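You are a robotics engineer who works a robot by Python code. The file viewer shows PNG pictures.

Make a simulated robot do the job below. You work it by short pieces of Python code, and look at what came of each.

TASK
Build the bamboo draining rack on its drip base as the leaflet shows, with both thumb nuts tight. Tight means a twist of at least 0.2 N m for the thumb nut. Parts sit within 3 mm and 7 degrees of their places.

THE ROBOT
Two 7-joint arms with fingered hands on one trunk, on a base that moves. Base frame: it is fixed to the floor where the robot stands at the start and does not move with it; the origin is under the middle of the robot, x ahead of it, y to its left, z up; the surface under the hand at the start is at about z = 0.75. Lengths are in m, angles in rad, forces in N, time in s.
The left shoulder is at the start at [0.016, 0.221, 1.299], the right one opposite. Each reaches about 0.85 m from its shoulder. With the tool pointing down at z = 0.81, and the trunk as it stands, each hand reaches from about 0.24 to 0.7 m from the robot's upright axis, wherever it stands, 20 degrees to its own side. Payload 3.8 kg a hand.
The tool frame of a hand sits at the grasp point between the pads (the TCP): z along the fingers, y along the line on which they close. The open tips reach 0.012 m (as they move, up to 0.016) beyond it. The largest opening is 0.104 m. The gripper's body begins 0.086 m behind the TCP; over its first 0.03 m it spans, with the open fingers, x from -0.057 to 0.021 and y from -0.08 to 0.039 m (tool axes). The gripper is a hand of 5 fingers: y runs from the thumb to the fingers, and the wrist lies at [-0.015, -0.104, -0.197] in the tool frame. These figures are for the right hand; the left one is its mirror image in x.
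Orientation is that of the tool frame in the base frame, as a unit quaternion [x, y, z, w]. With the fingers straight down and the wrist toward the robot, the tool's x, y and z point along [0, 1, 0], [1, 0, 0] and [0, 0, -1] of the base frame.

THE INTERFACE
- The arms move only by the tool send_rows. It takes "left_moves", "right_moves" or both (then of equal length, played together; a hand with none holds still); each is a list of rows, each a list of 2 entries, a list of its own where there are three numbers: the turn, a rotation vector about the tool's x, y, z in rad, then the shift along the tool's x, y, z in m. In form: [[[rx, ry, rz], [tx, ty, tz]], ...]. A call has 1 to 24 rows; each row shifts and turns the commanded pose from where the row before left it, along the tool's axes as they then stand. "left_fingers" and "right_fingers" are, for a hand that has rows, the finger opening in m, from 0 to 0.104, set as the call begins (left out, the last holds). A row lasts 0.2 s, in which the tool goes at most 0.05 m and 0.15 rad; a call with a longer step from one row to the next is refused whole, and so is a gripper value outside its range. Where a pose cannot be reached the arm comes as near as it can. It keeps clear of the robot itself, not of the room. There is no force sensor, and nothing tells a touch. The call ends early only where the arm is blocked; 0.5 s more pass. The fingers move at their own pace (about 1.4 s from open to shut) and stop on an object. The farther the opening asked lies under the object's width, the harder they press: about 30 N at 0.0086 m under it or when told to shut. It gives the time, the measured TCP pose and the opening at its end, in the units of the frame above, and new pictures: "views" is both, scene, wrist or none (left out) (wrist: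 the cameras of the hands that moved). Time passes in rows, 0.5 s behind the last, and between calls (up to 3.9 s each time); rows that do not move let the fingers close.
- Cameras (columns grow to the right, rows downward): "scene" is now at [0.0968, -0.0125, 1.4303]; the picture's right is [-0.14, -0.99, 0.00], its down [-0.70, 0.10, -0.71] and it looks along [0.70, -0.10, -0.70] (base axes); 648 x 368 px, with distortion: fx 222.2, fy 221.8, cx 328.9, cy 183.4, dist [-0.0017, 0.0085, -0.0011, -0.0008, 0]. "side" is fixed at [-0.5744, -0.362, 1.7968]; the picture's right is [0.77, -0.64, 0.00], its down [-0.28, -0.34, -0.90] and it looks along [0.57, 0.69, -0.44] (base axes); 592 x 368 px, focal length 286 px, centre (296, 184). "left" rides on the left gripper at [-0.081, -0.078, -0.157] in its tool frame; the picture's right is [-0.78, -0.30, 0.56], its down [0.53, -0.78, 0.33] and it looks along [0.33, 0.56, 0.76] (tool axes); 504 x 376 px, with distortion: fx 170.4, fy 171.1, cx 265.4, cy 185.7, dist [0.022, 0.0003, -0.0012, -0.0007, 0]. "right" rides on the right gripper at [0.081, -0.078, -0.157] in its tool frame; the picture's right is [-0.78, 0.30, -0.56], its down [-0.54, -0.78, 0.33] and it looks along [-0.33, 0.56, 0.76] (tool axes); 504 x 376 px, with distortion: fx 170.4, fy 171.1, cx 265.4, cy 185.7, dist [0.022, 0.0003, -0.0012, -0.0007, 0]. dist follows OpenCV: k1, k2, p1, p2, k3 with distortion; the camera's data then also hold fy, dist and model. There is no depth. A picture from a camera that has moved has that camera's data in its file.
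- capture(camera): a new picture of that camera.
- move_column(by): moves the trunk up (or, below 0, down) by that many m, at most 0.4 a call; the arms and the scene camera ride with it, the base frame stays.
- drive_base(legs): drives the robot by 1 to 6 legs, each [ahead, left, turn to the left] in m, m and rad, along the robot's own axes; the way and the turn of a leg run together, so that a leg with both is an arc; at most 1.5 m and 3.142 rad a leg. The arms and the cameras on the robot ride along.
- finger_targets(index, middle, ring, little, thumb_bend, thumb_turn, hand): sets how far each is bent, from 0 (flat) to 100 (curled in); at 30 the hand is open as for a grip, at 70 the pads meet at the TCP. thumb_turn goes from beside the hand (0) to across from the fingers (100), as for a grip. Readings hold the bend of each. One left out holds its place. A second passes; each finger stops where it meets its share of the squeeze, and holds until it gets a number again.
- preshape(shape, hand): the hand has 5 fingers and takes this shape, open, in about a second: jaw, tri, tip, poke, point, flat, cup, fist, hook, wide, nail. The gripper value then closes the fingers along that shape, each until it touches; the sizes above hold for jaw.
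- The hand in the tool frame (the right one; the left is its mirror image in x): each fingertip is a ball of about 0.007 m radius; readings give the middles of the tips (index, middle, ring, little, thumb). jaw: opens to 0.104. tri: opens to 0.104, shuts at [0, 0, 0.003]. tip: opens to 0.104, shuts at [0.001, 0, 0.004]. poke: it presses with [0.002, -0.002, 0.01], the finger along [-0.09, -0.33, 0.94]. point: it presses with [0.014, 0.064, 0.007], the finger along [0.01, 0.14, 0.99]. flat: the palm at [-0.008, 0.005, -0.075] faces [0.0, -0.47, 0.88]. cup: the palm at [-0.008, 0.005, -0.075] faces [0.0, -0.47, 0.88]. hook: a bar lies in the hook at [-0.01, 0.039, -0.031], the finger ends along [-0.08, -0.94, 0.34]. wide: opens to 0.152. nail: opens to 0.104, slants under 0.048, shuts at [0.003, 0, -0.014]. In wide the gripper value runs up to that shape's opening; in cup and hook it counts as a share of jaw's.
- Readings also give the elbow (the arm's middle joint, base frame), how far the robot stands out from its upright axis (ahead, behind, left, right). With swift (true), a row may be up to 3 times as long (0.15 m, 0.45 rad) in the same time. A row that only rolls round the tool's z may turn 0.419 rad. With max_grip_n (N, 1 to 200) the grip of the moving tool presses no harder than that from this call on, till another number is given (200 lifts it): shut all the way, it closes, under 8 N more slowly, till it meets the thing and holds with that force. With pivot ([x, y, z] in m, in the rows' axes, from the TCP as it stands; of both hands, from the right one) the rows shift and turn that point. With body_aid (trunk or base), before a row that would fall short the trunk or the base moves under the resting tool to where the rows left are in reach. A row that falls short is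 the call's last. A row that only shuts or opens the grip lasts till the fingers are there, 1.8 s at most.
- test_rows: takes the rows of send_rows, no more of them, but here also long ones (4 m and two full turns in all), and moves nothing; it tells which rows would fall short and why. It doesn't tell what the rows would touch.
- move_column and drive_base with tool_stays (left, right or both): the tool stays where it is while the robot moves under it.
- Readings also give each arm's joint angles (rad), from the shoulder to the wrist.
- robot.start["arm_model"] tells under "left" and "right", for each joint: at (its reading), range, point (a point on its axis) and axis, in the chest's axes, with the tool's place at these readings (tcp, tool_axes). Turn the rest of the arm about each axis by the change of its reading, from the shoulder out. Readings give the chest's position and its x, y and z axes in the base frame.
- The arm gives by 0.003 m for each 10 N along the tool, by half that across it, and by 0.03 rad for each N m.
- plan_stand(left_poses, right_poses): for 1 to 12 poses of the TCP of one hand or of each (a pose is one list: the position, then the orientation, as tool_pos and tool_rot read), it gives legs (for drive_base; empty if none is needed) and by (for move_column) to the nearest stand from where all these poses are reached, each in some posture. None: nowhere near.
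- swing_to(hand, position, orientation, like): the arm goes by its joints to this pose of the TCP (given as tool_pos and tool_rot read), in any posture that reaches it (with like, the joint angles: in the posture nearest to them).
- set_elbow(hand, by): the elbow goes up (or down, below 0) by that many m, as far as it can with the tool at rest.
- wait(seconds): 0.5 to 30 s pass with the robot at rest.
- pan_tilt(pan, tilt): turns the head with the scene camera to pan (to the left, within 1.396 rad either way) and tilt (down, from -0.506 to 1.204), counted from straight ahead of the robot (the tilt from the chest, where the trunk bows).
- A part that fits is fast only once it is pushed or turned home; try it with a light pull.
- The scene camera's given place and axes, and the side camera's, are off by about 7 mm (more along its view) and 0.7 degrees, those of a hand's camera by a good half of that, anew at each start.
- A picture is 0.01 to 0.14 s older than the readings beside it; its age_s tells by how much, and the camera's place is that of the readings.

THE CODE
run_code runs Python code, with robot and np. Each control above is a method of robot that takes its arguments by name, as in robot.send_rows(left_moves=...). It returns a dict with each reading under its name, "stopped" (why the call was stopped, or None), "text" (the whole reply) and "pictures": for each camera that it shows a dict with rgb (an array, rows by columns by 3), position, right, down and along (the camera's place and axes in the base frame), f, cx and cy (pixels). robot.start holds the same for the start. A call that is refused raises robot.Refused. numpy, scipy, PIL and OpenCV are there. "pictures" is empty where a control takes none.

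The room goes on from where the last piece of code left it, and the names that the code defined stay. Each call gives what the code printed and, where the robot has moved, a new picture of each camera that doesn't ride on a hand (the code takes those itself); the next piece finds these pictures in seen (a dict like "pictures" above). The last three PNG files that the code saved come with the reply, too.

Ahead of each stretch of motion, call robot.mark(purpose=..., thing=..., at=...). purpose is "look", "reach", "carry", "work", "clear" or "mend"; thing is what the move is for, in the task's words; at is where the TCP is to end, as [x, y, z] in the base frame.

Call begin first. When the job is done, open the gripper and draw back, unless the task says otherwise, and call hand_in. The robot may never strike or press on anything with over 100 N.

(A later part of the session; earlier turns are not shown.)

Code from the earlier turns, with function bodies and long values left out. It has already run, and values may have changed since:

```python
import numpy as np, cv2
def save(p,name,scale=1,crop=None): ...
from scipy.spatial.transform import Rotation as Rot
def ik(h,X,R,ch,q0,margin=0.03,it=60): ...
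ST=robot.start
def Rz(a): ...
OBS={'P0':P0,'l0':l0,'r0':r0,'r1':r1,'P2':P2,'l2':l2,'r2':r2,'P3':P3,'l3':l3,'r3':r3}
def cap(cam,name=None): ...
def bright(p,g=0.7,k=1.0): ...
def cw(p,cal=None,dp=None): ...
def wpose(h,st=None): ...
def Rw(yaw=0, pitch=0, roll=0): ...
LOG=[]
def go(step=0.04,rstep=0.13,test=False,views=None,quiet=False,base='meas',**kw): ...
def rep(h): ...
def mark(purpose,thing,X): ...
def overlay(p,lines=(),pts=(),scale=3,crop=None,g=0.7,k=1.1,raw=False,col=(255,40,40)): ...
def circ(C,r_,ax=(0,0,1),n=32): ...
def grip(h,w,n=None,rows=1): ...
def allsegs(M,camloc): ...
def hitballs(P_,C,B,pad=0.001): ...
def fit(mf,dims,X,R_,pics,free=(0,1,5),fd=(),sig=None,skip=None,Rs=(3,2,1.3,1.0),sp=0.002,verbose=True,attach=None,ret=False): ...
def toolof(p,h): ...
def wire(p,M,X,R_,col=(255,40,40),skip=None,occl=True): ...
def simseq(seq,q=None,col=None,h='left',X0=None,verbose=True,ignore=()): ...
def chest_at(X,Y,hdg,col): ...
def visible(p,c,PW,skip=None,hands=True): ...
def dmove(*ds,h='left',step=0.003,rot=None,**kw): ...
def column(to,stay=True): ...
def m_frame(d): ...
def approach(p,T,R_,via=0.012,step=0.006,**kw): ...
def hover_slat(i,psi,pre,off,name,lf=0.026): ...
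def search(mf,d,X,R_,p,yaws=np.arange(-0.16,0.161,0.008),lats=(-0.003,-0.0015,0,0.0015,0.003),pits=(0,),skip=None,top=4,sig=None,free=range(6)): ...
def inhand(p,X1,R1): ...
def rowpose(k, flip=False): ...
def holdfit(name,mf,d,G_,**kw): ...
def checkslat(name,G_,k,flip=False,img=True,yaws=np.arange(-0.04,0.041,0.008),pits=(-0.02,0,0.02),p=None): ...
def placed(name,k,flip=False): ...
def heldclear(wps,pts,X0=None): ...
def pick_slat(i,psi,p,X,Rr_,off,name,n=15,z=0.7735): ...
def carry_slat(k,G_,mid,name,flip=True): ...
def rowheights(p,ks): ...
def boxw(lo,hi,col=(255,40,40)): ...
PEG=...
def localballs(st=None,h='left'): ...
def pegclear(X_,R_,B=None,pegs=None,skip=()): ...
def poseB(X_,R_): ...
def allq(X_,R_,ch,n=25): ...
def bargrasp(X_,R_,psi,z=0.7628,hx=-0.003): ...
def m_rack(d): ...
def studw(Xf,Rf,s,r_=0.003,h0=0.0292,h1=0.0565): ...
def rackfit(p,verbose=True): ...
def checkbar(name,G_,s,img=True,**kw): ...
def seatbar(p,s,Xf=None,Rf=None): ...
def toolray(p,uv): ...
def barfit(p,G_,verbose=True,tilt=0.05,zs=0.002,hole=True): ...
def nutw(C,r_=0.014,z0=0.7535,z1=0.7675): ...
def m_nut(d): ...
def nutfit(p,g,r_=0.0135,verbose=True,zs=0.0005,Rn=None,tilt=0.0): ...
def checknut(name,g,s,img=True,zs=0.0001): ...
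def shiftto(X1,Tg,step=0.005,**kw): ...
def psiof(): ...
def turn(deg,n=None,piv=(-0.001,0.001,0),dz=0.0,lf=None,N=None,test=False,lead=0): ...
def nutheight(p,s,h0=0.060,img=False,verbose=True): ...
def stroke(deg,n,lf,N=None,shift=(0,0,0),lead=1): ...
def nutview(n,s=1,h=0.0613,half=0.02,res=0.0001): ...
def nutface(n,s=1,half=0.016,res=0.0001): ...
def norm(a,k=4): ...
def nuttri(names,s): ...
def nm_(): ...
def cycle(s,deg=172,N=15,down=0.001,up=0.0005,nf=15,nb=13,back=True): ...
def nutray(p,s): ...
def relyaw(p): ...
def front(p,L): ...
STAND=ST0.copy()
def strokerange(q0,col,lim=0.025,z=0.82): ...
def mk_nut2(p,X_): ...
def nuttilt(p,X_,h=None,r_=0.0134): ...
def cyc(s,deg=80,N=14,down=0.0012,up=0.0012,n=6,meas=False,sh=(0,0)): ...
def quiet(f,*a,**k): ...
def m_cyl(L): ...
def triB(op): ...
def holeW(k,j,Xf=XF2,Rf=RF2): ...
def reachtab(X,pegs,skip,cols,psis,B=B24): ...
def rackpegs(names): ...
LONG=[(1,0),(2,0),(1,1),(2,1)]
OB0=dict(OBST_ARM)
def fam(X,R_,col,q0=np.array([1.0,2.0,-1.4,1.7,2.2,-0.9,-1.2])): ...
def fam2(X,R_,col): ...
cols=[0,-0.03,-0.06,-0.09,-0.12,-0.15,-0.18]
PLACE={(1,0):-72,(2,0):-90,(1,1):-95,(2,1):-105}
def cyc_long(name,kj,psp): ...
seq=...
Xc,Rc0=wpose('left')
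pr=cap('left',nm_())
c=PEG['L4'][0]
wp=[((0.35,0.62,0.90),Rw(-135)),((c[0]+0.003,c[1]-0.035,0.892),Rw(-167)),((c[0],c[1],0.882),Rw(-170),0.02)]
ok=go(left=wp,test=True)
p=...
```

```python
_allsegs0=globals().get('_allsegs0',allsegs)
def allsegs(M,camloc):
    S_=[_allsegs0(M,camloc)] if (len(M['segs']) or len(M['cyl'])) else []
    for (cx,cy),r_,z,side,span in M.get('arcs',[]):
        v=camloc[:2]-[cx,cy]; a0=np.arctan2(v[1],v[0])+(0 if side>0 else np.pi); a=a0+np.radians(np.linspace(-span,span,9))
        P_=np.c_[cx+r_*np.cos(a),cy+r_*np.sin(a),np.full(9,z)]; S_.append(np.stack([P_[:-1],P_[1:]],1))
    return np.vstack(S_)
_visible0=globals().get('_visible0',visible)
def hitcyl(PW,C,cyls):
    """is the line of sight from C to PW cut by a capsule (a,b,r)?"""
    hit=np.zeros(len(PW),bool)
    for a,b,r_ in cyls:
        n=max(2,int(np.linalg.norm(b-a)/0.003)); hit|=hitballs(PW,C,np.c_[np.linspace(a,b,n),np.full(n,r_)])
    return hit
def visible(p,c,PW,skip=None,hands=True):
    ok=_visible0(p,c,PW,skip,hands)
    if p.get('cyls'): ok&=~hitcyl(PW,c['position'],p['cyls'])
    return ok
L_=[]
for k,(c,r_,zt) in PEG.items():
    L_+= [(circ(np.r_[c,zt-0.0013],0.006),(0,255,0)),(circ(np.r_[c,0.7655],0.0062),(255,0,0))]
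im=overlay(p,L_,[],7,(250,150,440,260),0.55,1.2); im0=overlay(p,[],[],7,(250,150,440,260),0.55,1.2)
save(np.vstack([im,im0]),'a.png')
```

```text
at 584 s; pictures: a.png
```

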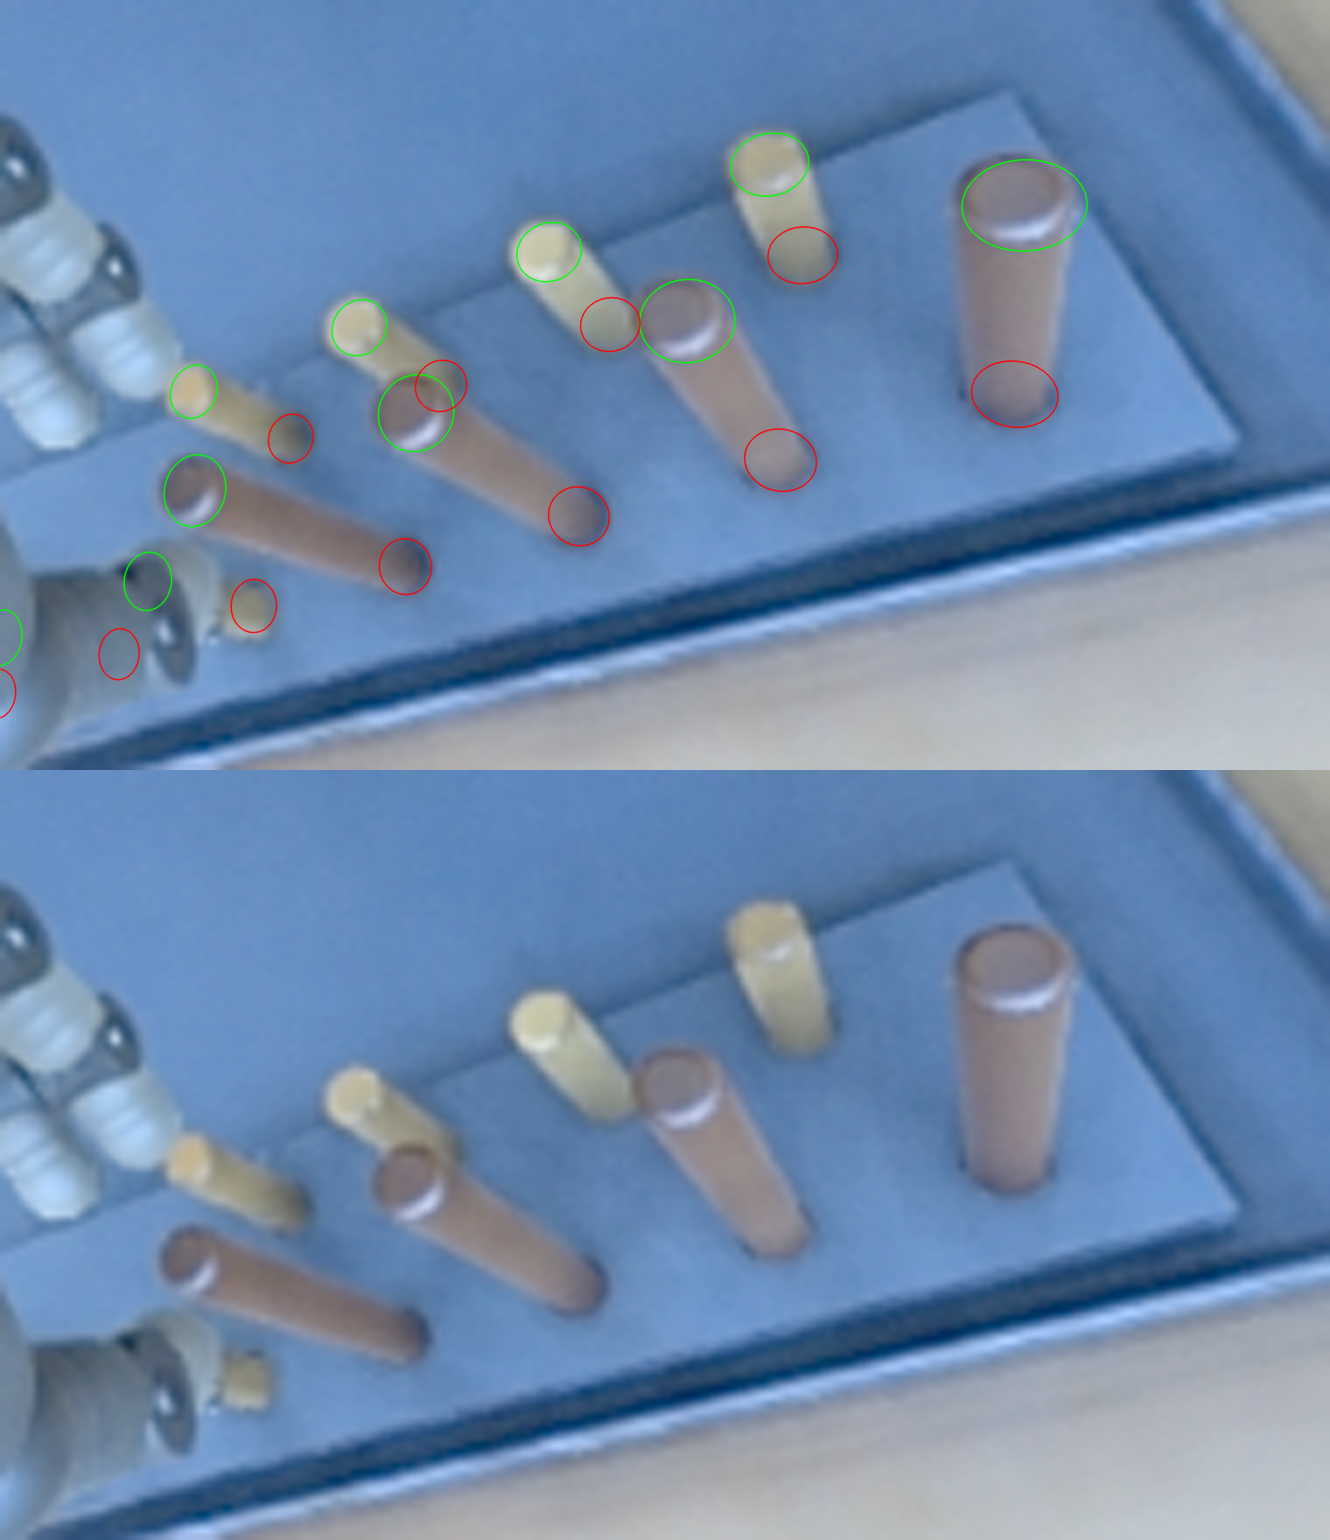

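```python
GRID={'L1':(0,3),'L2':(0,2),'L3':(0,1),'L4':(0,0),'p5':(0,-1),'p6':(0,-2),'p7':(0,-3),'p1':(1,2.5),'p2':(1,1.5),'p3':(1,0.5),'p4':(1,-0.5)}
LEFT=set(GRID)
def gxy(k,d): a,b=GRID[k]; return np.array([-a*d[3],b*0.04+a*d[4]])
def m_hold(d,names=None):
    cyl=[];arcs=[]
    for k in (names or sorted(LEFT)):
        c=tuple(gxy(k,d)); h=d[1] if k[0]=='L' else d[2]
        cyl.append((c,d[0],0.004,h-0.002)); arcs+=[(c,d[0],h-0.0013,-1,75),(c,d[0]+0.0002,0.,1,60)]
    return dict(segs=np.zeros((0,2,3)),boxes=[],cyl=cyl,arcs=arcs)
def holdocc(X,R_,d,names=None): return [(X+R_@np.r_[gxy(k,d),0.004],X+R_@np.r_[gxy(k,d),(d[1] if k[0]=='L' else d[2])-0.004],0.0042) for k in (names or LEFT)]
XH=np.array([0.3115,0.8688,0.7655]); RH=Rz(-0.008); DH=np.array([0.006,0.0967,0.0498,0.038,0.0])
res_=[]
for nm,pp in [('now',p),('l57',OBS['l57']),('l58',OBS['l58']),('l59',OBS['l59']),('l17',OBS['l17']),('l15',OBS['l15']),('r5',OBS['r5'])]:
    pp['cyls']=holdocc(XH,RH,DH)
    X1,R1,d=fit(m_hold,DH,XH,RH,[pp],free=(0,1,2,5),sig=[.003,.003,.003,.02,.02,.02],Rs=(4,3,2),verbose=False,sp=0.001)
    pp['cyls']=holdocc(X1,R1,d)
    X1,R1,d=fit(m_hold,d,X1,R1,[pp],free=(0,1,2,3,4,5),fd=(0,1,2,3,4),sig=[.003,.003,.003,.008,.008,.02,.001,.003,.003,.002,.002],Rs=(2,1.3,1.0),sp=0.001)
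    print(nm,X1.round(4),Rot.from_matrix(R1).as_rotvec().round(4),(d*1e3).round(2)); res_.append((pp,X1,R1,d))
pp,X1,R1,d=res_[0]
save(overlay(pp,wire(pp,m_hold(d),X1,R1),[],7,(250,150,440,260),0.55,1.2),'a.png')
```

```text
fit d [-0.4 -0.1 -2.  -2.4  5.3 -0.2] dims [ 6.1 99.5 51.3 38.2  0. ] sd [0.1 0.1 0.4 1.1 1.7 1.  0.  0.6 0.6 0.1 0.1] n/med [(1236, 0.15)]
now [0.3116 0.868  0.7639] [-0.0024  0.0053 -0.0007] [ 6.11 99.49 51.31 38.21  0.04]
fit d [ 0.1 -0.  -2.8  0.1 -1.2 -0.6] dims [  6.  100.5  52.8  38.2   0.1] sd [0.  0.1 0.4 0.5 0.5 0.2 0.  0.6 0.4 0.  0.1] n/med [(1307, 0.13)]
l57 [0.3134 0.8684 0.7628] [ 0.0001 -0.0012 -0.0038] [  5.99 100.48  52.78  38.24   0.06]
fit d [ 0.  -0.4 -1.2 -6.5  0.2  1.6] dims [ 6.  98.  51.2 38.1  0.7] sd [0.  0.  0.3 0.6 0.3 0.3 0.  0.4 0.4 0.  0. ] n/med [(1124, 0.17)]
l58 [0.3128 0.867  0.7642] [-0.0065  0.0002 -0.0025] [ 5.98 98.05 51.2  38.15  0.75]
fit d [ 0.1 -0.1 -2.3 -2.1 -2.3  1. ] dims [ 5.9 99.6 52.1 38.   0.2] sd [0.  0.  0.2 0.6 0.5 0.3 0.  0.4 0.3 0.  0.1] n/med [(1024, 0.2)]
l59 [0.3123 0.8685 0.7632] [-0.0021 -0.0023 -0.0015] [ 5.94 99.61 52.09 38.04  0.19]
fit d [-0.1  0.2 -2.5  3.1 -0.1  1.9] dims [  5.8 102.   54.2  38.    0. ] sd [0.1 0.1 0.6 1.5 1.5 0.6 0.  1.2 0.8 0.1 0.1] n/med [(1309, 0.25)]
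l17 [0.3112 0.8698 0.762 ] [ 0.0031 -0.0001 -0.0002] [  5.77 102.01  54.23  37.97   0.  ]
fit d [-0.1  0.1 -1.5  1.8  0.9  0.6] dims [  5.9 100.   52.4  37.9   0. ] sd [0.1 0.1 0.5 1.3 1.6 0.7 0.  0.8 0.8 0.1 0.1] n/med [(1295, 0.2)]
l15 [0.3122 0.8695 0.7634] [ 0.0018  0.0009 -0.0016] [ 5.88 99.98 52.36 37.95  0.01]
fit d [-0.7 -0.1  0.  -1.   3.   0. ] dims [ 5.5 98.7 51.7 38.6 -0.3] sd [0.2 0.1 0.3 1.4 2.9 1.  0.  0.3 0.4 0.2 0.1] n/med [(1495, 0.14)]
r5 [0.3119 0.8692 0.7645] [-0.001   0.003  -0.0049] [ 5.46 98.66 51.74 38.6  -0.26]
at 584 s; pictures: a.png
```

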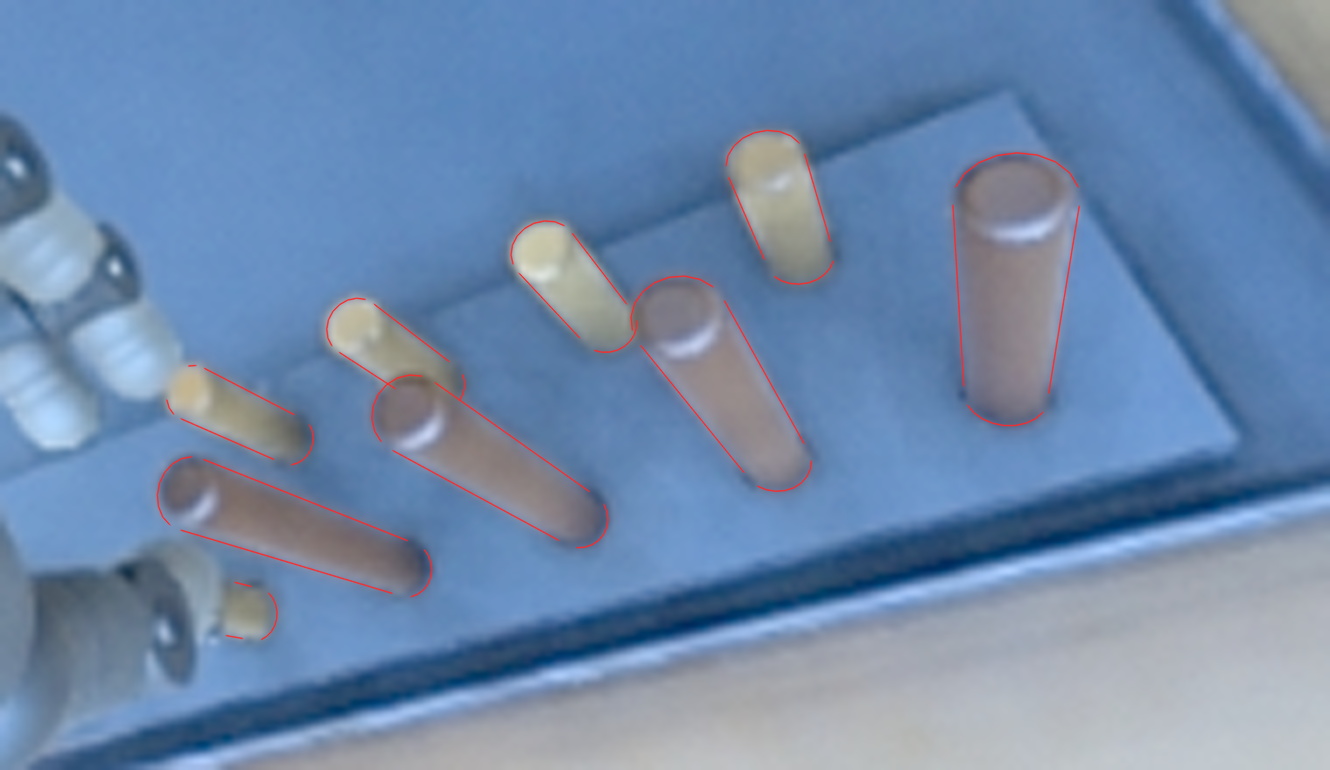

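```python
XH=np.array([0.3120,0.8686,0.7635]); RH=Rz(-0.002); DH=np.array([0.006,0.0997,0.0518,0.038,0.0])
GC=np.array([-0.001,0.0015,0])
def holdfit(p,verbose=True):
    p['cyls']=holdocc(XH,RH,DH)
    X1,R1,d=fit(m_hold,DH,XH,RH,[p],free=(0,1),sig=[.003,.003,.003,.02,.02,.02],Rs=(4,3,2),verbose=False,sp=0.001)
    p['cyls']=holdocc(X1,R1,DH)
    X1,R1,d=fit(m_hold,DH,X1,R1,[p],free=(0,1,2,3,4,5),sig=[.003,.003,.001,.004,.004,.004],Rs=(2,1.3,1.0),sp=0.001,verbose=verbose)
    return X1,R1
def pegtop(k,X1,R1): return X1+R1@np.r_[gxy(k,DH),DH[1] if k[0]=='L' else DH[2]]
X1,R1=holdfit(p); top=pegtop('L4',X1,R1); print(top)
Rp=Rw(-170); T=top+[0,0,-0.015]-Rp@GC
Xt,Rt=toolof(p,'left'); Xc,Rc_=wpose('left'); print(Xt,Xc,T)
Tn=Xc+T-Xt
go(left=[(Tn+[0,0,0.02],Rp,0.015),(Tn,Rp,0.01)])
p0=cap('left',nm_())
X1,R1=holdfit(p0); top=pegtop('L4',X1,R1); Xt,Rt=toolof(p0,'left'); print('top in tool',(Rt.T@(top-Xt)*1e3).round(1))
save(overlay(p0,wire(p0,m_hold(DH),X1,R1),[],6,(220,160,440,280),0.55,1.2),'a.png')
```

```text
fit d [-0.2 -0.1  0.5 -1.6  5.4  0.3] dims [ 6.  99.7 51.8 38.   0. ] sd [0.1 0.1 0.2 0.9 1.4 0.9] n/med [(1235, 0.19)]
[0.3121 0.8682 0.8637]
[0.3129 0.8676 0.8825] [0.3126 0.8682 0.8826] [0.3138 0.8675 0.8487]
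left at [0.3129 0.8662 0.8484] err mm [-0.6 -2.  -0.4] rot mrad [-2.  2. -1.] grip 0.0214 elbow [0.267 1.049 1.28 ] q [ 1.32  2.37 -2.13  1.87  2.23 -1.15 -2.36]
fit d [-0.1 -0.1  0.  -2.9  3.3  1. ] dims [ 6.  99.7 51.8 38.   0. ] sd [0.1 0.1 0.2 0.8 1.2 0.9] n/med [(1137, 0.2)]
top in tool [ -0.6   2.1 -14.7]
at 585 s; pictures: scene, side, a.png
```

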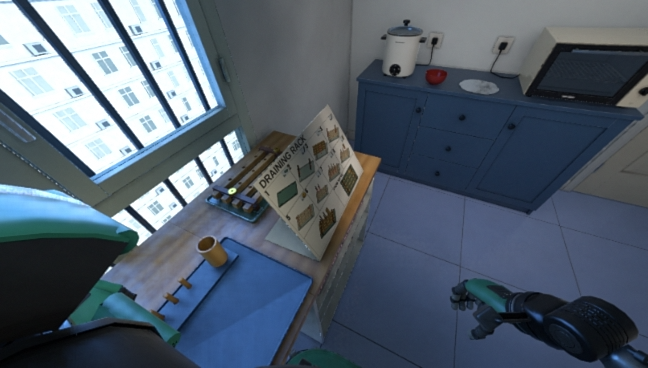

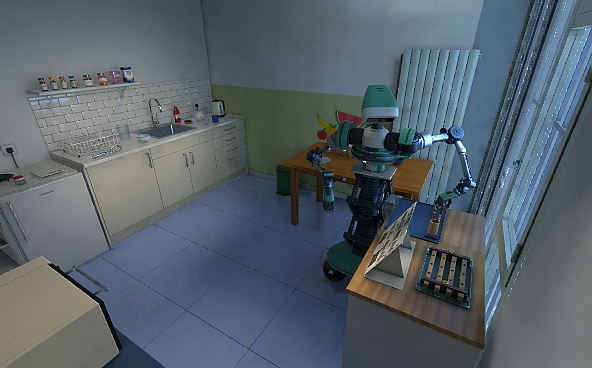

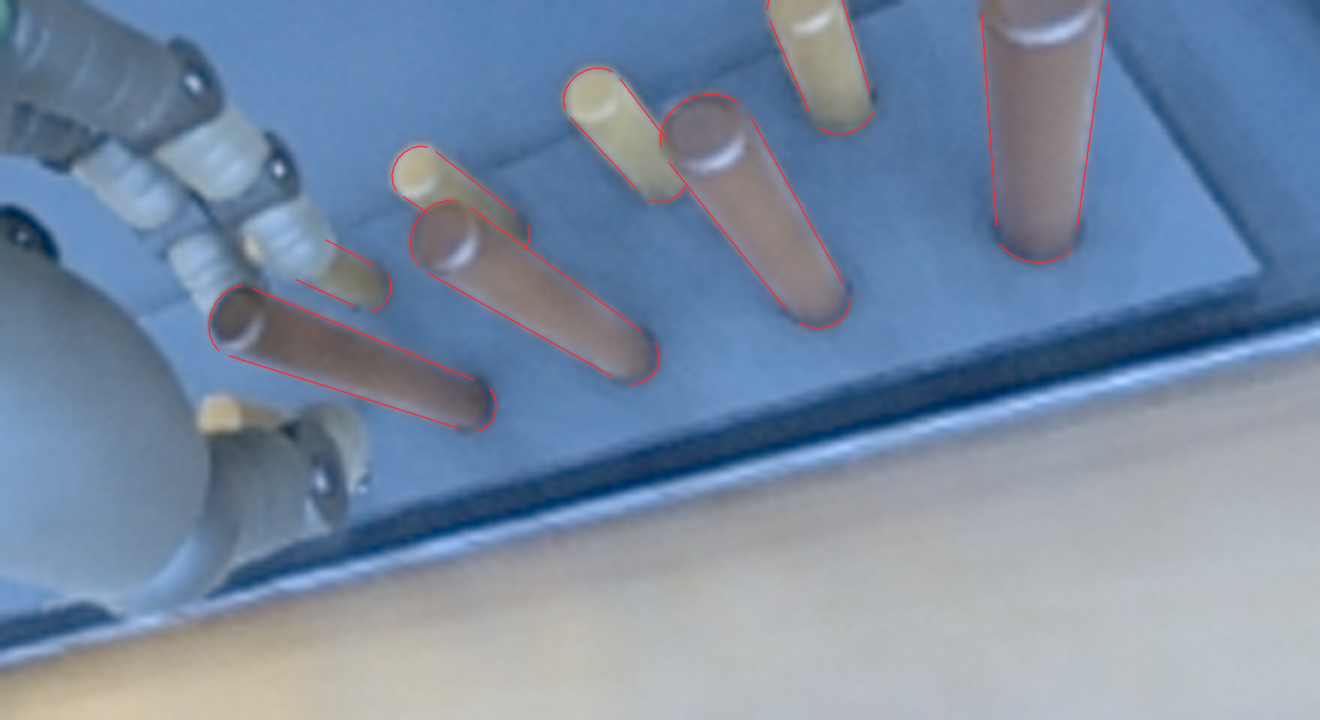

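```python
grip('left',0.0,20)
p1=cap('left',nm_()); rep('left')
LEFT.discard('L4')
X1,R1=holdfit(p1); top=pegtop('L4',X1,R1); Xt,Rt=toolof(p1,'left'); print('nominal top in tool',(Rt.T@(top-Xt)*1e3).round(1))
save(overlay(p1,wire(p1,m_hold(DH,['L4']),X1,R1),[],9,(220,170,350,260),0.55,1.2),'a.png')
```

```text
left grip 0.0009 bend [71.0, 72.0, 99.0, 100.0, 71.0, 100.0] tips [[-7.9, 4.1, 3.0], [9.3, 1.5, 0.8], [24.8, -7.6, -60.4], [34.7, -7.9, -66.7], [0.3, -1.0, -0.3]]
left at [0.3129 0.8666 0.8485] err mm [-0.5 -1.6 -0.3] rot mrad [ 0.  0. -1.] grip 0.0009 elbow [0.273 1.046 1.282] q [ 1.32  2.37 -2.13  1.88  2.23 -1.15 -2.36]
fit d [-0.1 -0.1 -0.1 -2.7  3.8  1.1] dims [ 6.  99.7 51.8 38.   0. ] sd [0.1 0.1 0.2 0.9 1.5 0.8] n/med [(1023, 0.2)]
nominal top in tool [  0.    2.2 -14.5]
at 587 s; pictures: scene, side, a.png
```

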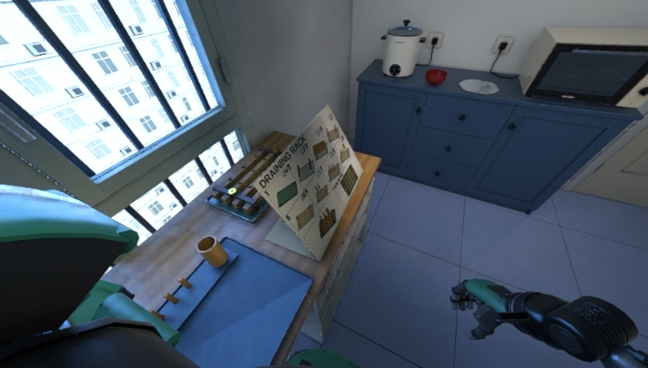

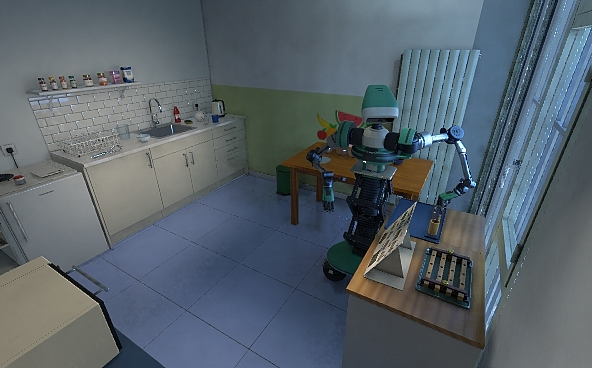

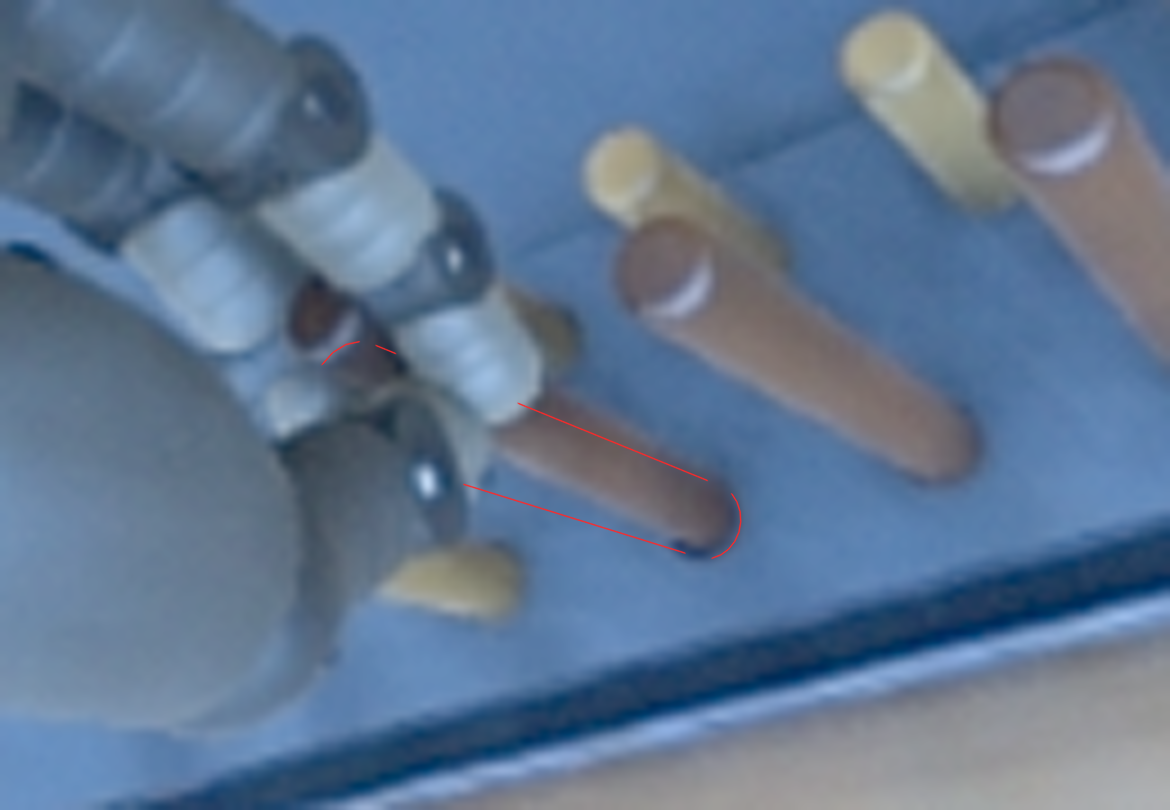

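```python
base=X1+R1@np.r_[gxy('L4',DH),0]
def px(u,v): return np.array([220+(u+.5)/9-.5,170+(v+.5)/9-.5])
o,dv=toolray(p1,px(322,313))
for z in(-0.016,-0.0145,-0.013): print('top',((o+dv*(z-o[2])/dv[2])*1e3).round(1))
print('base in tool',(Rt.T@(base-Xt)*1e3).round(1))
print(LOG[-1])
L_=[]
for t in np.array(ST['left_fingertips'])[[0,1,4]]:
    C=Xt+Rt@(t+[-0.001,0,0]); L_.append((circ(C,0.007,ax=C-cw(p1)['position']),(0,255,0)))
save(np.hstack([overlay(p1,L_,[],12,(235,185,310,245),0.5,1.2),overlay(p0,[],[],12,(235,185,310,245),0.5,1.2)]),'a.png')
```

```text
top [ -0.9  11.6 -16. ]
top [ -0.   12.6 -14.5]
top [  0.8  13.5 -13. ]
base in tool [ 0.3  2.2 85.2]
time: 586.6
left_tool_pos: [1.1753, 0.2567, 0.8485]
left_tool_rot: [-0.253, 0.967, 0.0, 0.0]
left_grip_width: 0.0009
left_shape: tri
left_bend: [71.0, 72.0, 99.0, 100.0, 71.0, 100.0]
left_fingertips: [[-0.0079, 0.0041, 0.003], [0.0093, 0.0015, 0.0008], [0.0248, -0.0076, -0.0604], [0.0347, -0.0079, -0.0667], [0.0003, -0.001, -0.0003]]
left_joint angles: [1.323, 2.374, -2.128, 1.876, 2.229, -1.152, -2.356]
left_elbow: [1.3314, 0.3543, 1.2825]
right_tool_pos: [0.6661, 0.7549, 0.822]
right_tool_rot: [0.916, -0.381, 0.092, -0.088]
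right_grip_width: 0.0409
right_shape: jaw
right_bend: [55.0, 55.0, 54.0, 54.0, 55.0, 100.0]
right_fingertips: [[0.0071, 0.0271, 0.0025], [-0.0105, 0.0267, 0.0023], [-0.0284, 0.027, 0.0005], [-0.0411, 0.0296, -0.0124], [-0.0002, -0.0269, 0.0027]]
right_joint angles: [0.066, 0.869, -0.539, 2.19, 0.663, -1.216, 0.4]
right_elbow: [0.8373, 1.1107, 1.0381]
left joints allow a turn about the tool's z of: [1.745, -1.047]
trunk travel left (down, up): [-0.31, 0.147]
robot x, y, heading: [1.0312, 0.7207, -2.801]
stands out: [0.408, 0.339, 0.652, 0.513]
chest position: [1.0446, 0.7234, 1.2398]
chest axes: [[-0.9402, -0.3359, -0.0571], [0.3365, -0.9417, -0.0001], [-0.0537, -0.0193, 0.9984]]
head pan, tilt: [0.449, 0.75]
at 587 s; pictures: a.png
```

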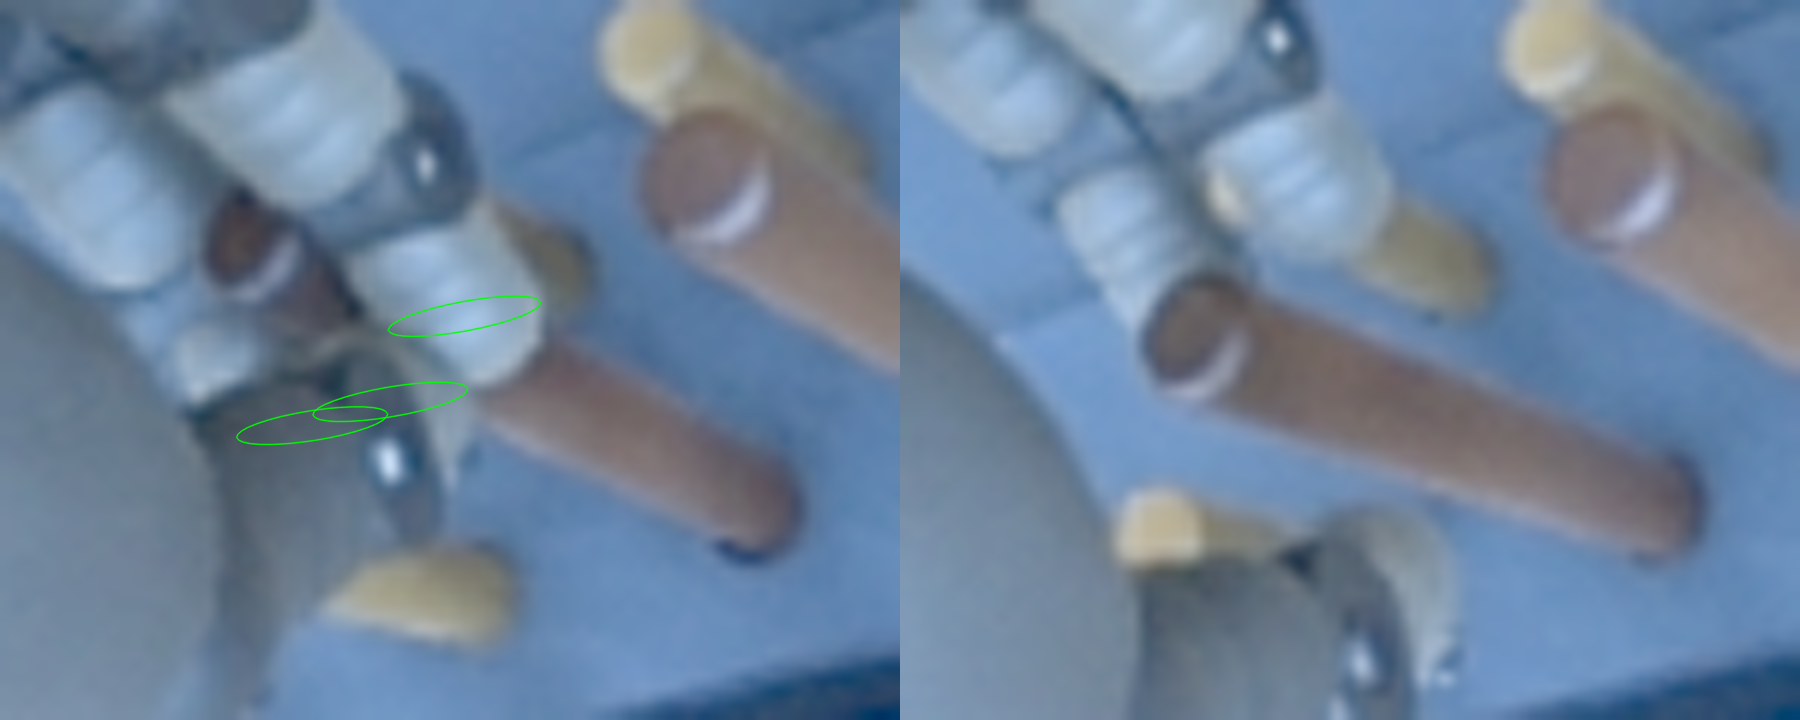

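```python
import re,json
rows=[]
for t in LOG:
    m=re.search(r'left_fingertips: (\[.*\])',t); s=re.search(r'left_shape: (\w+)',t); b=re.search(r'left_bend: (\[.*\])',t); w=re.search(r'left_grip_width: (\S+)',t); tm=re.search(r'time: (\S+)',t)
    if m and s:
        T_=np.array(json.loads(m.group(1)))*1e3; r_=(s.group(1),float(w.group(1)),tuple(json.loads(b.group(1))[i] for i in(0,1,4)),T_[[0,1,4]].round(1).tolist())
        if not rows or rows[-1][1][0]!=r_[0] or np.abs(np.array(rows[-1][1][3])-r_[3]).max()>0.7: rows.append((tm.group(1),r_))
for r_ in rows:
    if r_[1][1]<0.024: print(r_)
```

```text
3.5, 4.9], [10.9, 12.3, 3.4], [-0.7, -15.5, 2.9]]))
('180.8', ('jaw', 0.0121, (64.0, 66.0, 63.0), [[-4.9, 12.5, 4.6], [10.9, 12.3, 3.4], [0.1, -17.2, 2.9]]))
('183.4', ('jaw', 0.012, (64.0, 66.0, 63.0), [[-4.9, 12.5, 4.6], [10.9, 12.3, 3.4], [0.5, -15.8, 3.5]]))
('185.8', ('jaw', 0.012, (64.0, 66.0, 63.0), [[-6.6, 13.0, 4.6], [10.9, 12.3, 3.4], [0.5, -15.8, 3.5]]))
('198.8', ('jaw', 0.0135, (66.0, 65.0, 63.0), [[-6.6, 12.7, 4.7], [11.6, 13.6, 4.3], [-1.5, -17.0, 2.8]]))
('199.8', ('jaw', 0.014, (66.0, 66.0, 63.0), [[-7.3, 12.2, 3.6], [11.1, 12.8, 3.0], [-1.9, -17.5, 2.8]]))
('201.3', ('jaw', 0.0175, (64.0, 64.0, 62.0), [[-6.5, 15.1, 4.5], [10.6, 14.7, 4.6], [-1.7, -18.9, 2.8]]))
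('202.1', ('jaw', 0.0151, (65.0, 66.0, 63.0), [[-5.9, 13.8, 4.3], [11.4, 13.0, 2.7], [-1.0, -17.1, 2.1]]))
('207.4', ('jaw', 0.0132, (65.0, 66.0, 64.0), [[-6.3, 14.3, 4.7], [11.4, 13.0, 2.7], [-0.5, -15.9, 3.1]]))
('210.7', ('jaw', 0.0131, (65.0, 66.0, 64.0), [[-6.3, 14.3, 4.7], [10.9, 13.0, 4.1], [-0.5, -15.9, 3.1]]))
('235.3', ('tri', 0.0105, (66.0, 66.0, 65.0), [[-8.9, 11.6, 3.7], [9.3, 11.4, 3.9], [-1.5, -17.7, 4.5]]))
('236.7', ('tri', 0.0123, (66.0, 67.0, 64.0), [[-8.9, 11.6, 3.7], [9.0, 12.2, 3.0], [0.2, -17.1, 3.2]]))
('242.1', ('tri', 0.0115, (66.0, 66.0, 64.0), [[-8.9, 11.6, 3.7], [8.6, 11.9, 3.3], [-1.4, -15.8, 2.9]]))
('244.8', ('tri', 0.0109, (67.0, 66.0, 65.0), [[-7.9, 10.8, 3.8], [8.6, 11.9, 3.3], [-0.1, -15.8, 2.8]]))
('256.3', ('tri', 0.0139, (65.0, 65.0, 63.0), [[-8.8, 13.3, 3.5], [9.5, 13.1, 4.2], [0.0, -17.4, 3.3]]))
('257.5', ('tri', 0.0138, (65.0, 66.0, 63.0), [[-8.8, 13.3, 3.5], [8.8, 12.5, 4.2], [0.1, -16.5, 3.2]]))
('262.6', ('tri', 0.0, (71.0, 71.0, 71.0), [[-8.7, 2.2, 4.3], [8.4, 0.8, 2.8], [-0.5, -3.8, 1.9]]))
('279.6', ('nail', 0.0192, (73.0, 93.0, 50.0), [[-3.1, 13.9, -14.0], [8.4, -5.0, -47.5], [-2.1, -17.9, -14.4]]))
('280.5', ('nail', 0.0131, (73.0, 97.0, 50.0), [[-3.1, 13.4, -12.7], [8.1, -3.7, -54.4], [-3.8, -16.1, -15.2]]))
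('284.3', ('nail', 0.0131, (73.0, 100.0, 50.0), [[-3.1, 13.4, -12.7], [8.0, -3.4, -56.5], [-2.4, -16.1, -14.6]]))
('291.0', ('nail', 0.0128, (74.0, 100.0, 50.0), [[-2.9, 13.2, -14.8], [8.0, -3.4, -56.5], [-2.4, -16.1, -14.6]]))
('306.1', ('tri', 0.0206, (63.0, 64.0, 61.0), [[-9.0, 16.4, 4.0], [8.8, 16.0, 2.6], [0.3, -18.0, 1.9]]))
('306.6', ('tri', 0.0194, (63.0, 64.0, 62.0), [[-9.0, 16.4, 4.0], [8.9, 14.8, 3.5], [-1.0, -18.1, 3.5]]))
('307.7', ('tri', 0.0192, (63.0, 64.0, 62.0), [[-9.0, 16.4, 4.0], [8.0, 15.8, 3.8], [-1.0, -18.1, 3.5]]))
('312.9', ('tri', 0.0209, (63.0, 64.0, 61.0), [[-9.0, 16.4, 4.0], [8.4, 15.4, 2.8], [-0.6, -17.6, 2.5]]))
('315.9', ('tri', 0.0209, (63.0, 65.0, 62.0), [[-8.0, 15.3, 4.0], [8.4, 15.4, 2.8], [-0.6, -17.6, 2.5]]))
('317.9', ('tri', 0.0212, (63.0, 65.0, 62.0), [[-7.3, 16.2, 3.1], [8.4, 15.4, 2.8], [-0.6, -17.6, 2.5]]))
('318.7', ('tri', 0.0212, (63.0, 65.0, 61.0), [[-9.5, 16.1, 4.3], [8.4, 15.4, 2.8], [-0.6, -17.6, 2.5]]))
('320.4', ('tri', 0.021, (64.0, 65.0, 62.0), [[-9.4, 16.0, 3.3], [8.4, 15.4, 2.8], [0.5, -17.7, 2.1]]))
('325.1', ('tri', 0.0187, (63.0, 65.0, 62.0), [[-9.4, 15.7, 3.7], [9.4, 15.1, 4.6], [0.8, -17.9, 4.2]]))
('334.1', ('tri', 0.0178, (64.0, 66.0, 61.0), [[-8.6, 14.9, 3.4], [9.3, 12.9, 3.3], [0.3, -19.1, 3.0]]))
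('342.9', ('tri', 0.0181, (65.0, 64.0, 62.0), [[-9.7, 14.1, 4.2], [10.2, 15.4, 3.1], [0.7, -17.3, 2.7]]))
('353.7', ('tri', 0.018, (64.0, 66.0, 61.0), [[-8.7, 15.3, 4.4], [8.9, 13.2, 2.7], [-0.1, -18.5, 3.2]]))
('363.1', ('tri', 0.0148, (64.0, 66.0, 62.0), [[-10.5, 13.2, 5.0], [9.1, 12.4, 4.1], [-1.3, -18.0, 3.2]]))
('372.5', ('tri', 0.018, (65.0, 63.0, 62.0), [[-9.0, 14.3, 3.7], [8.5, 16.2, 4.6], [0.4, -17.2, 2.1]]))
('381.9', ('tri', 0.0153, (64.0, 66.0, 61.0), [[-9.5, 14.2, 4.3], [8.5, 12.8, 3.8], [0.3, -19.1, 2.9]]))
('391.3', ('tri', 0.0178, (63.0, 65.0, 63.0), [[-9.4, 16.4, 4.1], [9.3, 16.0, 3.0], [0.7, -16.2, 1.8]]))
('401.1', ('tri', 0.0197, (64.0, 65.0, 62.0), [[-7.7, 13.9, 2.9], [8.8, 13.8, 2.9], [-4.9, -17.9, 2.6]]))
('409.0', ('tri', 0.0128, (61.0, 69.0, 64.0), [[-13.3, 17.0, 3.6], [10.6, 10.1, 3.0], [-9.3, -14.0, 2.5]]))
('421.3', ('tri', 0.0182, (66.0, 64.0, 61.0), [[-8.5, 12.0, 3.9], [9.3, 15.0, 3.7], [-0.4, -19.3, 2.8]]))
('422.3', ('tri', 0.0177, (67.0, 64.0, 61.0), [[-9.8, 11.8, 2.3], [9.3, 15.0, 3.7], [-0.4, -19.3, 2.8]]))
('427.0', ('tri', 0.0215, (62.0, 63.0, 61.0), [[-8.3, 16.8, 3.5], [8.4, 15.7, 3.8], [-0.3, -18.3, 2.7]]))
('428.2', ('tri', 0.019, (63.0, 64.0, 63.0), [[-8.3, 16.8, 3.5], [9.3, 14.8, 4.9], [-0.3, -18.3, 2.7]]))
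('433.5', ('tri', 0.0201, (63.0, 64.0, 62.0), [[-8.3, 16.8, 3.5], [8.3, 14.9, 3.0], [-0.3, -18.3, 2.7]]))
('436.4', ('tri', 0.02, (63.0, 64.0, 62.0), [[-8.8, 17.1, 2.6], [8.3, 14.9, 3.0], [-0.3, -18.3, 2.7]]))
('439.0', ('tri', 0.0204, (63.0, 65.0, 62.0), [[-7.7, 17.4, 3.1], [9.1, 14.1, 3.2], [-0.9, -17.0, 3.4]]))
('443.8', ('tri', 0.0201, (63.0, 65.0, 62.0), [[-7.7, 16.2, 3.2], [9.1, 14.1, 2.8], [0.5, -16.5, 3.6]]))
('444.7', ('tri', 0.0193, (63.0, 64.0, 63.0), [[-8.0, 16.8, 3.4], [8.9, 14.9, 4.3], [0.5, -16.5, 3.6]]))
('445.9', ('tri', 0.0191, (63.0, 65.0, 63.0), [[-7.3, 16.0, 2.8], [9.0, 14.1, 3.8], [0.5, -16.5, 3.6]]))
('447.0', ('tri', 0.0188, (63.0, 65.0, 63.0), [[-7.7, 17.5, 3.5], [9.0, 14.1, 3.8], [0.9, -17.8, 3.3]]))
('447.9', ('tri', 0.019, (63.0, 65.0, 63.0), [[-7.6, 16.2, 2.2], [9.0, 14.1, 3.8], [0.9, -17.8, 3.3]]))
('448.7', ('tri', 0.019, (63.0, 65.0, 63.0), [[-7.6, 16.2, 2.2], [9.0, 14.1, 3.8], [0.7, -16.4, 3.2]]))
('450.7', ('tri', 0.019, (63.0, 65.0, 63.0), [[-8.1, 16.0, 2.8], [9.2, 13.3, 2.8], [-0.9, -17.9, 3.1]]))
('453.1', ('tri', 0.0186, (63.0, 65.0, 63.0), [[-10.2, 17.1, 3.9], [9.2, 13.3, 2.8], [-0.9, -17.9, 3.1]]))
('460.0', ('tri', 0.0176, (62.0, 65.0, 62.0), [[-9.3, 15.3, 4.0], [8.7, 12.7, 2.8], [-0.4, -17.8, 2.9]]))
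('465.8', ('tri', 0.0164, (65.0, 66.0, 60.0), [[-8.7, 12.1, 3.8], [9.1, 14.7, 3.7], [0.0, -19.9, 3.2]]))
('472.8', ('tri', 0.0176, (66.0, 66.0, 59.0), [[-8.9, 11.3, 3.7], [9.2, 13.8, 3.0], [-0.5, -20.3, 2.9]]))
('479.1', ('tri', 0.0189, (64.0, 66.0, 62.0), [[-8.6, 14.3, 3.9], [9.8, 13.2, 3.2], [0.0, -18.3, 2.8]]))
('484.9', ('tri', 0.0185, (64.0, 65.0, 61.0), [[-9.7, 14.8, 3.3], [8.8, 14.1, 3.3], [-1.1, -19.1, 2.6]]))
('491.3', ('tri', 0.0174, (65.0, 65.0, 62.0), [[-8.9, 14.0, 4.2], [8.5, 14.5, 2.7], [-1.0, -18.5, 2.9]]))
('496.7', ('tri', 0.0181, (64.0, 64.0, 62.0), [[-9.4, 14.5, 3.7], [8.2, 14.9, 2.8], [-0.7, -17.9, 4.0]]))
('502.5', ('tri', 0.0176, (63.0, 65.0, 61.0), [[-9.3, 15.5, 3.2], [9.2, 14.4, 3.3], [-1.0, -19.3, 3.2]]))
('507.9', ('tri', 0.0176, (63.0, 64.0, 62.0), [[-9.2, 15.1, 4.4], [9.3, 15.4, 3.2], [0.5, -16.6, 2.7]]))
('514.5', ('tri', 0.0204, (64.0, 64.0, 62.0), [[-9.3, 14.4, 3.2], [9.7, 16.0, 3.1], [0.5, -17.6, 1.6]]))
('520.5', ('tri', 0.0199, (64.0, 65.0, 62.0), [[-9.1, 14.2, 2.7], [8.8, 13.8, 3.3], [1.0, -17.9, 1.8]]))
('526.8', ('tri', 0.018, (63.0, 66.0, 60.0), [[-10.7, 16.2, 3.7], [7.4, 12.9, 3.4], [0.1, -18.5, 1.3]]))
('532.3', ('tri', 0.0186, (64.0, 65.0, 61.0), [[-8.4, 15.7, 2.7], [9.5, 13.7, 2.0], [-0.9, -18.4, 3.1]]))
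('538.9', ('tri', 0.0181, (65.0, 64.0, 61.0), [[-8.6, 13.8, 3.9], [9.7, 14.4, 3.0], [-1.0, -18.0, 1.6]]))
('544.4', ('tri', 0.0174, (63.0, 65.0, 61.0), [[-9.4, 16.3, 4.1], [9.4, 13.8, 2.8], [0.0, -17.8, 1.6]]))
('550.1', ('tri', 0.0187, (64.0, 66.0, 61.0), [[-7.9, 15.3, 3.8], [8.6, 14.7, 2.3], [-0.2, -18.2, 3.1]]))
('555.5', ('tri', 0.0172, (65.0, 64.0, 61.0), [[-9.1, 14.2, 4.1], [9.7, 16.3, 4.0], [-1.0, -17.9, 2.6]]))
('561.3', ('tri', 0.0174, (63.0, 67.0, 61.0), [[-8.4, 15.8, 4.9], [9.6, 12.2, 4.0], [-2.4, -18.2, 2.3]]))
('567.3', ('tri', 0.0148, (61.0, 69.0, 63.0), [[-11.0, 16.1, 4.6], [10.4, 9.9, 1.8], [-5.5, -16.7, 3.2]]))
('573.3', ('tri', 0.0117, (62.0, 71.0, 62.0), [[-8.0, 16.2, 5.5], [11.5, 6.2, 2.3], [-10.8, -15.5, 2.2]]))
('584.2', ('tri', 0.0214, (61.0, 61.0, 62.0), [[-8.0, 18.4, 3.6], [9.6, 18.0, 4.6], [-0.3, -20.3, 3.2]]))
('586.6', ('tri', 0.0009, (71.0, 72.0, 71.0), [[-7.9, 4.1, 3.0], [9.3, 1.5, 0.8], [0.3, -1.0, -0.3]]))
at 587 s; pictures: none, as the robot has not moved
```

```python
Xc,Rc_=wpose('left'); ax=Rc_@np.array([0,0.1,-1.]); ax/=np.linalg.norm(ax)
mark('mend','long peg',Xc+0.006*ax)
dmove(tuple(0.006*ax),step=0.003)
p2=cap('left',nm_()); print(ST['left_fingertips'])
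print((toolof(p2,'left')[0]-toolof(p1,'left')[0])*1e3)
save(np.hstack([overlay(p1,[],[],12,(235,185,310,245),0.5,1.2),overlay(p2,[],[],12,(235,185,310,245),0.5,1.2)]),'a.png')
```

```text
left at [0.3122 0.8663 0.8563] err mm [-0.7 -1.7  1.5] rot mrad [0. 0. 0.] grip 0.0 elbow [0.269 1.051 1.283] q [ 1.31  2.39 -2.11  1.89  2.23 -1.16 -2.35]
[[-0.0072, 0.0029, 0.0026], [0.0092, -0.0051, -0.0028], [0.0253, -0.0049, -0.0658], [0.0358, -0.0057, -0.0723], [-0.0004, 0.0056, -0.0012]]
[-1.904  -1.1965  6.7935]
at 588 s; pictures: scene, side, a.png
```

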